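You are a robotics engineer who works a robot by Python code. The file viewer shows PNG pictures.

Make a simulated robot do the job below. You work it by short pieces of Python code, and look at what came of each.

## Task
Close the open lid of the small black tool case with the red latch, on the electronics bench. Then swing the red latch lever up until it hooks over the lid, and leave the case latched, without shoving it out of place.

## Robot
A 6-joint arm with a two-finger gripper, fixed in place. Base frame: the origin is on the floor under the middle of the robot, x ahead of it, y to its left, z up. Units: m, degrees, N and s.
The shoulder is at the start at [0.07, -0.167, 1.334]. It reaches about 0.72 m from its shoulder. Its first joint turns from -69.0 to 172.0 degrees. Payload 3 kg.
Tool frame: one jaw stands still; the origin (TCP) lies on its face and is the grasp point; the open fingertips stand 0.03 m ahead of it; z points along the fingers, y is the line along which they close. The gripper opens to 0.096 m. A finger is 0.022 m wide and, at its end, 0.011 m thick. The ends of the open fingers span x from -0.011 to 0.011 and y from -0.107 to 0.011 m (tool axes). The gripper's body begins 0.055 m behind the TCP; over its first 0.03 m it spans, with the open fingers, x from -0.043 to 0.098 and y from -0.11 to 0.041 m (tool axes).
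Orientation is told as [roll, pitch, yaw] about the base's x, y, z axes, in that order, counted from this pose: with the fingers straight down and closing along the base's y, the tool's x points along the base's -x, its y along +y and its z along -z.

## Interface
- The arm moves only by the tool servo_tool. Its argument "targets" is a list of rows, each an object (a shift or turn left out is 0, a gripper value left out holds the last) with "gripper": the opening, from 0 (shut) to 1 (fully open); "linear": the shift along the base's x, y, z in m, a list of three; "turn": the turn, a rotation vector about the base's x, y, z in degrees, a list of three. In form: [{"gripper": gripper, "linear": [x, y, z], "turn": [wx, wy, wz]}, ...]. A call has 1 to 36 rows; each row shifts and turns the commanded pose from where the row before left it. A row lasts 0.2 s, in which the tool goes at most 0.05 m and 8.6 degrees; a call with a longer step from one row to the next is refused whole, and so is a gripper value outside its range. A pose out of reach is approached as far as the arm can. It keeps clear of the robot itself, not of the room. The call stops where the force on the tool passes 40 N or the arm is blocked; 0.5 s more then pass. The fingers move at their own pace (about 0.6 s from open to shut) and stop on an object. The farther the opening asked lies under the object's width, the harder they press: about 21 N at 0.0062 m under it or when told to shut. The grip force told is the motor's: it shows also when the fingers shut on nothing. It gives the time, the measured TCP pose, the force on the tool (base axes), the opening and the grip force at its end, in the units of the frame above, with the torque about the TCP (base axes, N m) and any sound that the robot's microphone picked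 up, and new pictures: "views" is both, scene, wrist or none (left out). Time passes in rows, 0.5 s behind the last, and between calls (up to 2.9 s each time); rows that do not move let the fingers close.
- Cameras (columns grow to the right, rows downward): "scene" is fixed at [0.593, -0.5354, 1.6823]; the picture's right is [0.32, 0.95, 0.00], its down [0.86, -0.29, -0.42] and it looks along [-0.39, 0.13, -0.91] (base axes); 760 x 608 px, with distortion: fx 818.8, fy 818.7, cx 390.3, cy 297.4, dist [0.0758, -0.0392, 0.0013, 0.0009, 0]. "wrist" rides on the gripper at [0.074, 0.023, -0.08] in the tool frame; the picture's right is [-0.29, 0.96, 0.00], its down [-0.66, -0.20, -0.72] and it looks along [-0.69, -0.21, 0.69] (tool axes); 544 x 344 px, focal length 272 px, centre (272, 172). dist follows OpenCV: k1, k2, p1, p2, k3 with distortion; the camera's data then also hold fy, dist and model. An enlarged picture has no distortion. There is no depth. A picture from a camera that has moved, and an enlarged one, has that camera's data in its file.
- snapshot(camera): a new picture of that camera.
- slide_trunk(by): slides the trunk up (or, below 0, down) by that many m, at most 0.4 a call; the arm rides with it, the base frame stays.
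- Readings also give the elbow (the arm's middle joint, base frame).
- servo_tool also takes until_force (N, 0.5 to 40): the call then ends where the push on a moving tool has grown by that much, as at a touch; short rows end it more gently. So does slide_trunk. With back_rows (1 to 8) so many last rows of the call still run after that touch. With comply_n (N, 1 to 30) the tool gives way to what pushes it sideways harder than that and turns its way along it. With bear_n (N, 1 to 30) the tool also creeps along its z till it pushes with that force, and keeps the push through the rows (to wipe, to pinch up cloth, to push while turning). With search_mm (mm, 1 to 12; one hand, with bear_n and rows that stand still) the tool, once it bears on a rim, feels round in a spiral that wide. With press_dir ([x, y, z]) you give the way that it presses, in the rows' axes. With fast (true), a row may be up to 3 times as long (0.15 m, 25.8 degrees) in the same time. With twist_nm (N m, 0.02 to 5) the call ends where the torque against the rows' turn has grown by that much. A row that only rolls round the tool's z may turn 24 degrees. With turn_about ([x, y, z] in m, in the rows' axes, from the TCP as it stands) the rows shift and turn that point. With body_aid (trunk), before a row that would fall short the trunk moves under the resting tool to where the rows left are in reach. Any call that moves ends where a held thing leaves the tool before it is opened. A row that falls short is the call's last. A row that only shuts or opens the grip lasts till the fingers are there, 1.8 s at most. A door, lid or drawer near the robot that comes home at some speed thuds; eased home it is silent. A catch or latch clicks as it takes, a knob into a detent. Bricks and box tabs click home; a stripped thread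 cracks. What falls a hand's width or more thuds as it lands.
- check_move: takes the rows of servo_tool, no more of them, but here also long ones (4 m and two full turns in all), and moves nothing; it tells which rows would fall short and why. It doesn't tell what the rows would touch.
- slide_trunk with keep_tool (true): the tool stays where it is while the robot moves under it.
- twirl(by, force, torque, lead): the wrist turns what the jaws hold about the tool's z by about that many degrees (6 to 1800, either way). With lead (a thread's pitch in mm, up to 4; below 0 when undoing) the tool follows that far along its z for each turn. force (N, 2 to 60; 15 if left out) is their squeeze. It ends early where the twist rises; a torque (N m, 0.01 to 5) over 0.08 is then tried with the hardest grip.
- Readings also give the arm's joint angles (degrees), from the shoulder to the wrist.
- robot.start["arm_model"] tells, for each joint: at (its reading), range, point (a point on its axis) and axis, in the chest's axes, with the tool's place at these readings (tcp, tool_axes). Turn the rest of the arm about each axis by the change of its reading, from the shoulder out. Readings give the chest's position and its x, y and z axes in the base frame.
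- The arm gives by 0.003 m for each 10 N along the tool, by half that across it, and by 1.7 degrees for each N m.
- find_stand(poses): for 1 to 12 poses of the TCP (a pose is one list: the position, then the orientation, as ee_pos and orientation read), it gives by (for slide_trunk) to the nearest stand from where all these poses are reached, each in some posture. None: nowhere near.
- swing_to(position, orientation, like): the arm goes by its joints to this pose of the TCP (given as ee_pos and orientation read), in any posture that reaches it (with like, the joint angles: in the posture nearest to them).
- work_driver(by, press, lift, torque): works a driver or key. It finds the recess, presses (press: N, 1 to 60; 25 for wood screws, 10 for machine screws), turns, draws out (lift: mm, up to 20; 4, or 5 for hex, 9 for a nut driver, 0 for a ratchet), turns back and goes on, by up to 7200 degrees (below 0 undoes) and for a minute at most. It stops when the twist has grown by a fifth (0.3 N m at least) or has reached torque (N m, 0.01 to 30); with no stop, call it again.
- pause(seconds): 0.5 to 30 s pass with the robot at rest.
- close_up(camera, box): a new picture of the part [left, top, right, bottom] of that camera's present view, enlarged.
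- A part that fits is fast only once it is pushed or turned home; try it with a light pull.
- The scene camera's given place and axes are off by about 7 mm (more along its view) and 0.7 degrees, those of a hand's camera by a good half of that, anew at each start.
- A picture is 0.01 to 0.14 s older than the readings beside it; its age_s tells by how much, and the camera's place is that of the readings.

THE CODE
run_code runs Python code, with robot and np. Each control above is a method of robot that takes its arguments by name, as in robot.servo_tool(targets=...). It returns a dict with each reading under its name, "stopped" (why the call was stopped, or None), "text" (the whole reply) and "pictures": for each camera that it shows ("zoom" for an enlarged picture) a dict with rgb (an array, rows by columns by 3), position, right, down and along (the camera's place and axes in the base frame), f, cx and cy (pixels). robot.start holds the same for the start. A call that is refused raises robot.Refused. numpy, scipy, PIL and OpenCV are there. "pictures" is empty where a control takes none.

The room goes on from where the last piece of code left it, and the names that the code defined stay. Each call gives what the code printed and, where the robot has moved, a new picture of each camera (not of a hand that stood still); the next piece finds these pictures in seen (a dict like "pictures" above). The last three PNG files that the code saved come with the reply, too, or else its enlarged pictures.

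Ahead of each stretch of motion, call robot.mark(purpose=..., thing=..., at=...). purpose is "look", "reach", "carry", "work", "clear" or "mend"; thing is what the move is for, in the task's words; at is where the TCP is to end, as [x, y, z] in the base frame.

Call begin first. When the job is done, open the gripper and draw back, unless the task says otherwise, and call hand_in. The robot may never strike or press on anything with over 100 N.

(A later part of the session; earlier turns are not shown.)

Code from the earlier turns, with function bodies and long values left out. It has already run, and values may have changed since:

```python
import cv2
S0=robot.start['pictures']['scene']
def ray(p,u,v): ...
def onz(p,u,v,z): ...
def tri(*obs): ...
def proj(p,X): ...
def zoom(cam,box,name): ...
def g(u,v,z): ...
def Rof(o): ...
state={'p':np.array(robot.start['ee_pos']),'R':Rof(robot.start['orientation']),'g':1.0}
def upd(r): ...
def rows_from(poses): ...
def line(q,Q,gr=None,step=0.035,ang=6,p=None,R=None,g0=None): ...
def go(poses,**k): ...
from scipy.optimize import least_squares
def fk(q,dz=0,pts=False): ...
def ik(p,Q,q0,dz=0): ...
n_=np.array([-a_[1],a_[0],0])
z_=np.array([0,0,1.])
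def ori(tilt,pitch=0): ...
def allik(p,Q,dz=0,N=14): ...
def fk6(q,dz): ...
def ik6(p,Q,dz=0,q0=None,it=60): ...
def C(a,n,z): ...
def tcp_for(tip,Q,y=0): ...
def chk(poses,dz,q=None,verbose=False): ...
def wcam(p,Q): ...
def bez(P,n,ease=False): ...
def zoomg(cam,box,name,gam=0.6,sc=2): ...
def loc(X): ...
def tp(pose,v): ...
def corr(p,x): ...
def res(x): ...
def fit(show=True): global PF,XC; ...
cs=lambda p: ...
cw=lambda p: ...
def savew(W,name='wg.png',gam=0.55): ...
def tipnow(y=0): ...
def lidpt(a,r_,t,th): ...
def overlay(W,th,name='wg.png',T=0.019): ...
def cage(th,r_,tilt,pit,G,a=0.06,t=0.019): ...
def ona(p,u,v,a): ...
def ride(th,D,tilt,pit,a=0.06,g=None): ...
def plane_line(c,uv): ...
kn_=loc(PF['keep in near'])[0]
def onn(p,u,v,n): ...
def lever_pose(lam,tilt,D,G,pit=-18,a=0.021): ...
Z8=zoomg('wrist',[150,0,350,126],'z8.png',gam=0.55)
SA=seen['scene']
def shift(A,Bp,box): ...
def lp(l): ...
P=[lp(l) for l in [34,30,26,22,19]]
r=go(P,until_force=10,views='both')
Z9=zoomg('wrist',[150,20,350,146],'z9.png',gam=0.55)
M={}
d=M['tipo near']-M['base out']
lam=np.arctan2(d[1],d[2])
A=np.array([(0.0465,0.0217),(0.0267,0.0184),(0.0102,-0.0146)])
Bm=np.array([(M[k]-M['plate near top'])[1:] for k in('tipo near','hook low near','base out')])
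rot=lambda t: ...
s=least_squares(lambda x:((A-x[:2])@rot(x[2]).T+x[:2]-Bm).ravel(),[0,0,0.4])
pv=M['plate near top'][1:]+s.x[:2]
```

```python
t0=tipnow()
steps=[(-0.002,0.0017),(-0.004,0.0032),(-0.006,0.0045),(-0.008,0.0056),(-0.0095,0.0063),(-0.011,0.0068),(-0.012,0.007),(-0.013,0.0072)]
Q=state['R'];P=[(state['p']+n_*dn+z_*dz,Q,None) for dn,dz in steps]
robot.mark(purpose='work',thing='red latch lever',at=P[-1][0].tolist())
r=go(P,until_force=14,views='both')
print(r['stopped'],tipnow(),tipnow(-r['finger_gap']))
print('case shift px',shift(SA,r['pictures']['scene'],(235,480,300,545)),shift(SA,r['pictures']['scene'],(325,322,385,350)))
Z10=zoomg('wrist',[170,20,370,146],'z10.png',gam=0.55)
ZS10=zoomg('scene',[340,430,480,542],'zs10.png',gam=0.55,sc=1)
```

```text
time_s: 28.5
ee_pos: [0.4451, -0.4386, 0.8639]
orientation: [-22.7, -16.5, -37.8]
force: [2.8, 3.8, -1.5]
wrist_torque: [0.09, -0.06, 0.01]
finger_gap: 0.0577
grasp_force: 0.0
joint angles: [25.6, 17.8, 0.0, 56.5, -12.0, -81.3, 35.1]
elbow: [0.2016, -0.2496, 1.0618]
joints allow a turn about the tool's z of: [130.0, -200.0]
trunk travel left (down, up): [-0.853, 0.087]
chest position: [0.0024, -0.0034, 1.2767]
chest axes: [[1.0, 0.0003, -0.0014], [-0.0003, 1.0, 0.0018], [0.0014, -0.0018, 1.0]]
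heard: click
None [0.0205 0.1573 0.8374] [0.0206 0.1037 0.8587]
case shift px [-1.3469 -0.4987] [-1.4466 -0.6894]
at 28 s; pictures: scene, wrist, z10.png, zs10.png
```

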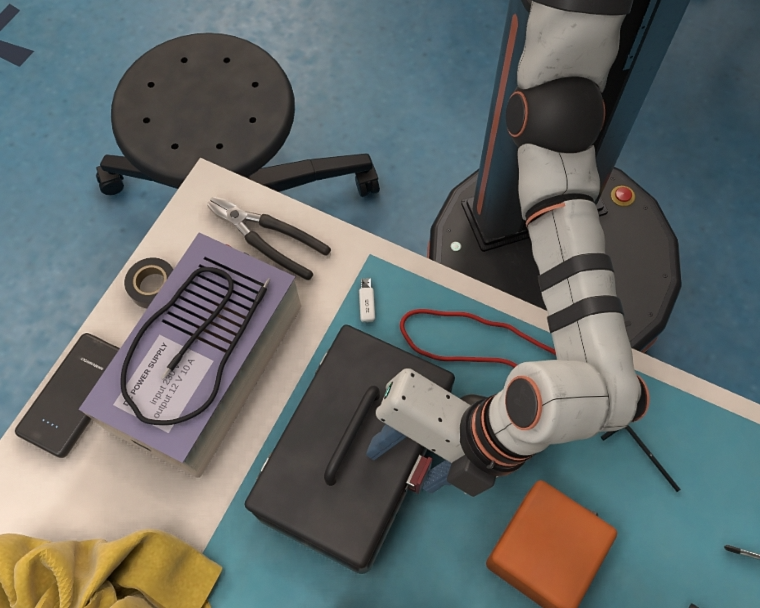

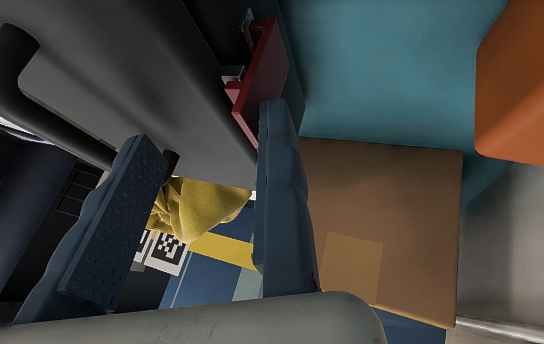

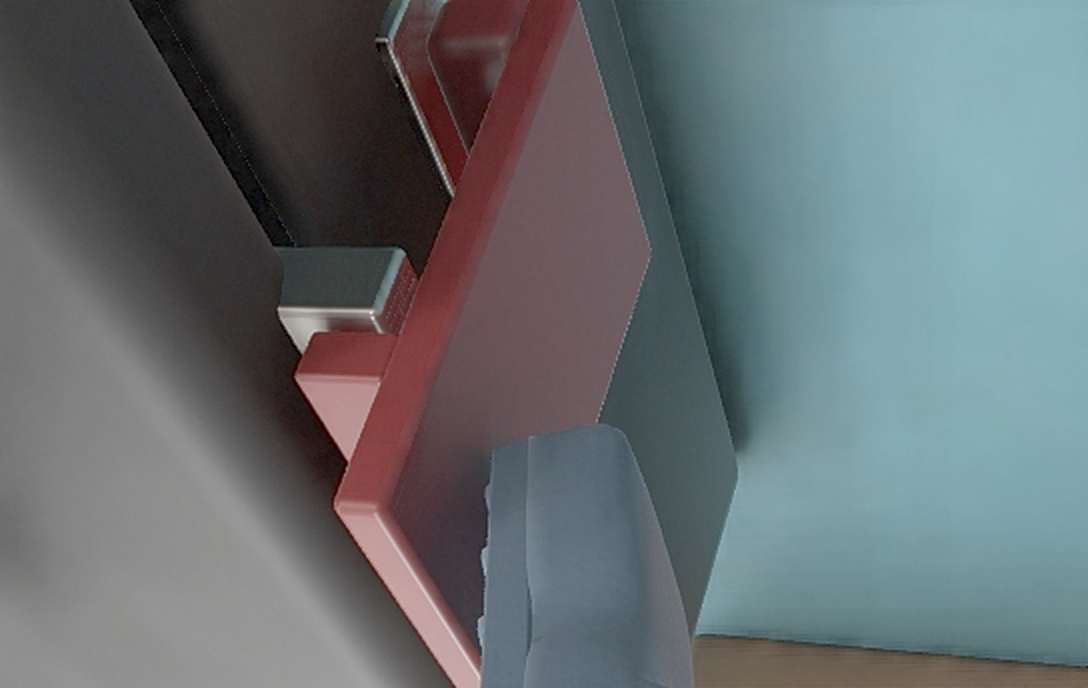

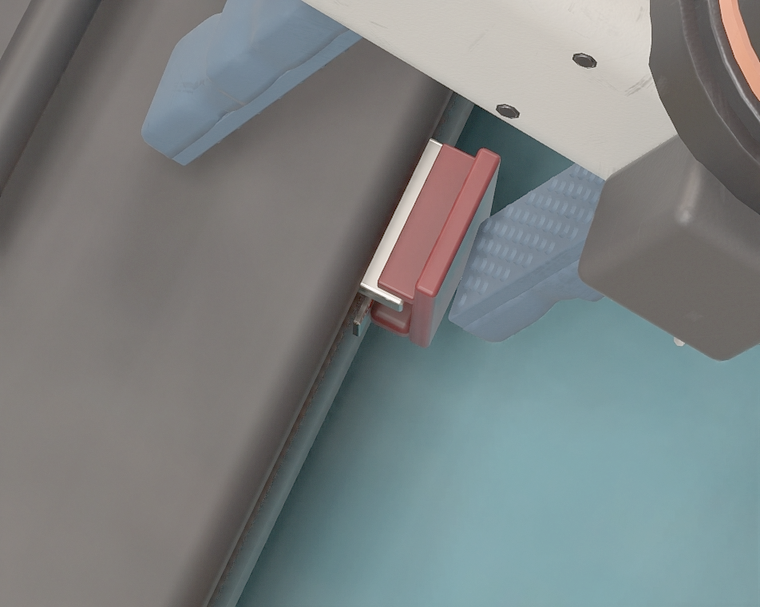

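```python
M={}
for nm,uv,a in [('tipo near',(381,508),0.0036),('outer edge low',(577,3),0.0036),('tip near',(336,505),0.003),('inner edge low',(529,2),0.003),('hook low near',(315,333),0.0036),('keeper top near',(374,313),kn_),('keeper base',(280,311),kn_),('plate near top',(386,42),0.0006)]:
    M[nm]=loc(ona(cw(Z10),*uv,a));print(nm,M[nm])
for a,b in(('tipo near','outer edge low'),('tip near','inner edge low')):
    d=M[a]-M[b];print(np.degrees(np.arctan2(d[1],d[2])))
```

```text
tipo near [0.0036 0.1534 0.8451]
outer edge low [0.0036 0.1543 0.7937]
tip near [0.003  0.1501 0.8455]
inner edge low [0.003  0.1501 0.7939]
hook low near [0.0036 0.1419 0.8292]
keeper top near [0.0018 0.1479 0.8287]
keeper base [0.0018 0.1394 0.8287]
plate near top [0.0006 0.1397 0.8008]
-0.9368989679151069
-0.04869685596737837
at 28 s; pictures: none, as the robot has not moved
```

```python
p=state['p'];Q=state['R']
B=bez([p,p+n_*0.02+z_*0.004,p+n_*0.045+z_*0.05,p+n_*0.07+z_*0.11],6)
P=[(b,Q,gq) for b,gq in zip(B,[None,None,0.7,0.8,0.9,1.0])]
print(chk(P,-0.058));print([loc(tp((b,Q),[0.011,-0.058,0.03])) for b in B])
robot.mark(purpose='clear',thing='red latch lever',at=P[-1][0].tolist())
r=go(P,views='both');SE=r['pictures']['scene']
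for nm,box in [('mouse',(470,400,550,462)),('orange',(484,520,560,606)),('usb',(352,272,382,322)),('psu',(90,240,220,420))]:
    try: print(nm,shift(S0,SE,box))
    except Exception as e: print(nm,'n/a')
ZE=zoomg('scene',[370,435,470,515],'ze.png',gam=0.55,sc=1)
ZE2=zoomg('scene',[160,240,500,590],'ze2.png',gam=0.7,sc=1)
```

```text
33/0.32 31/0.32 28/0.33 24/0.35 20/0.36 16/0.37
[array([0.0102, 0.1126, 0.8611]), array([0.0102, 0.1237, 0.8727]), array([0.0102, 0.1353, 0.8897]), array([0.0102, 0.1474, 0.9114]), array([0.0102, 0.1597, 0.937 ]), array([0.0102, 0.1722, 0.9657])]
time_s: 30.2
ee_pos: [0.4931, -0.39, 0.9749]
orientation: [-23.0, -16.6, -37.7]
force: [-0.4, 1.1, 0.0]
wrist_torque: [0.01, -0.01, 0.0]
finger_gap: 0.0957
grasp_force: 0.1
joint angles: [37.4, 11.8, 0.0, 64.4, -19.0, -100.1, 30.2]
elbow: [0.2481, -0.2225, 1.0873]
joints allow a turn about the tool's z of: [140.0, -200.0]
trunk travel left (down, up): [-0.853, 0.087]
chest position: [0.0014, -0.0036, 1.275]
chest axes: [[1.0, 0.0, -0.001], [0.0, 1.0, 0.002], [0.001, -0.002, 1.0]]
mouse n/a
orange [-0.1573 -0.1561]
usb [-0.0999  0.0849]
psu [ 0.0037 -0.0083]
at 30 s; pictures: scene, wrist, ze.png, ze2.png
```

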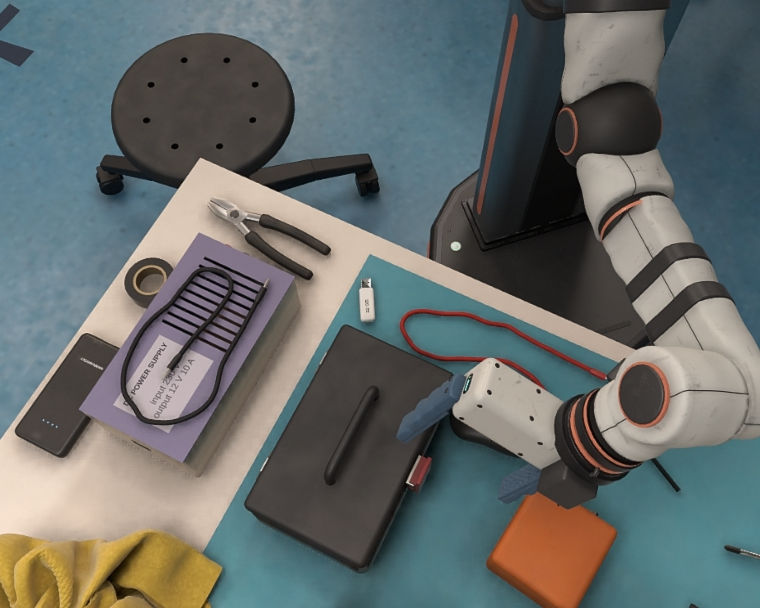

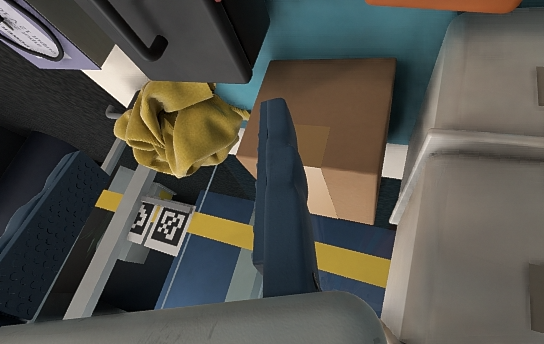

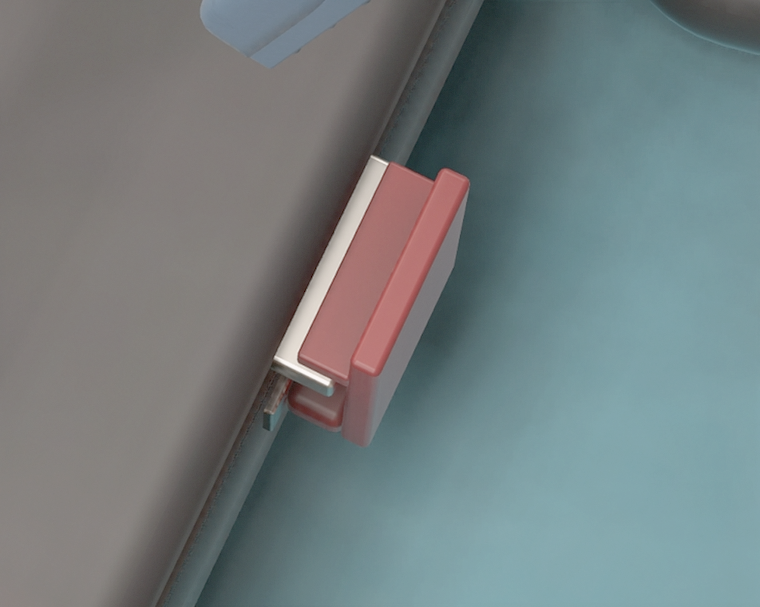

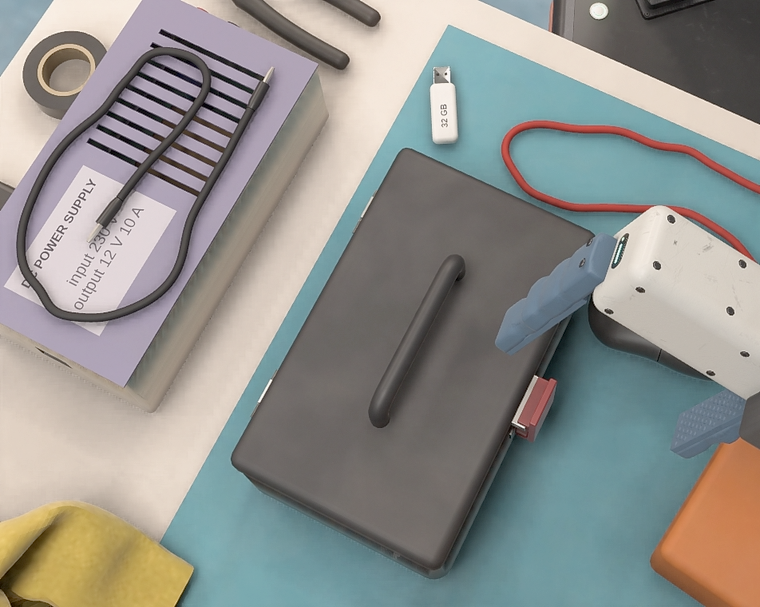

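Request:
hand_in()

```text
Handed in.
```

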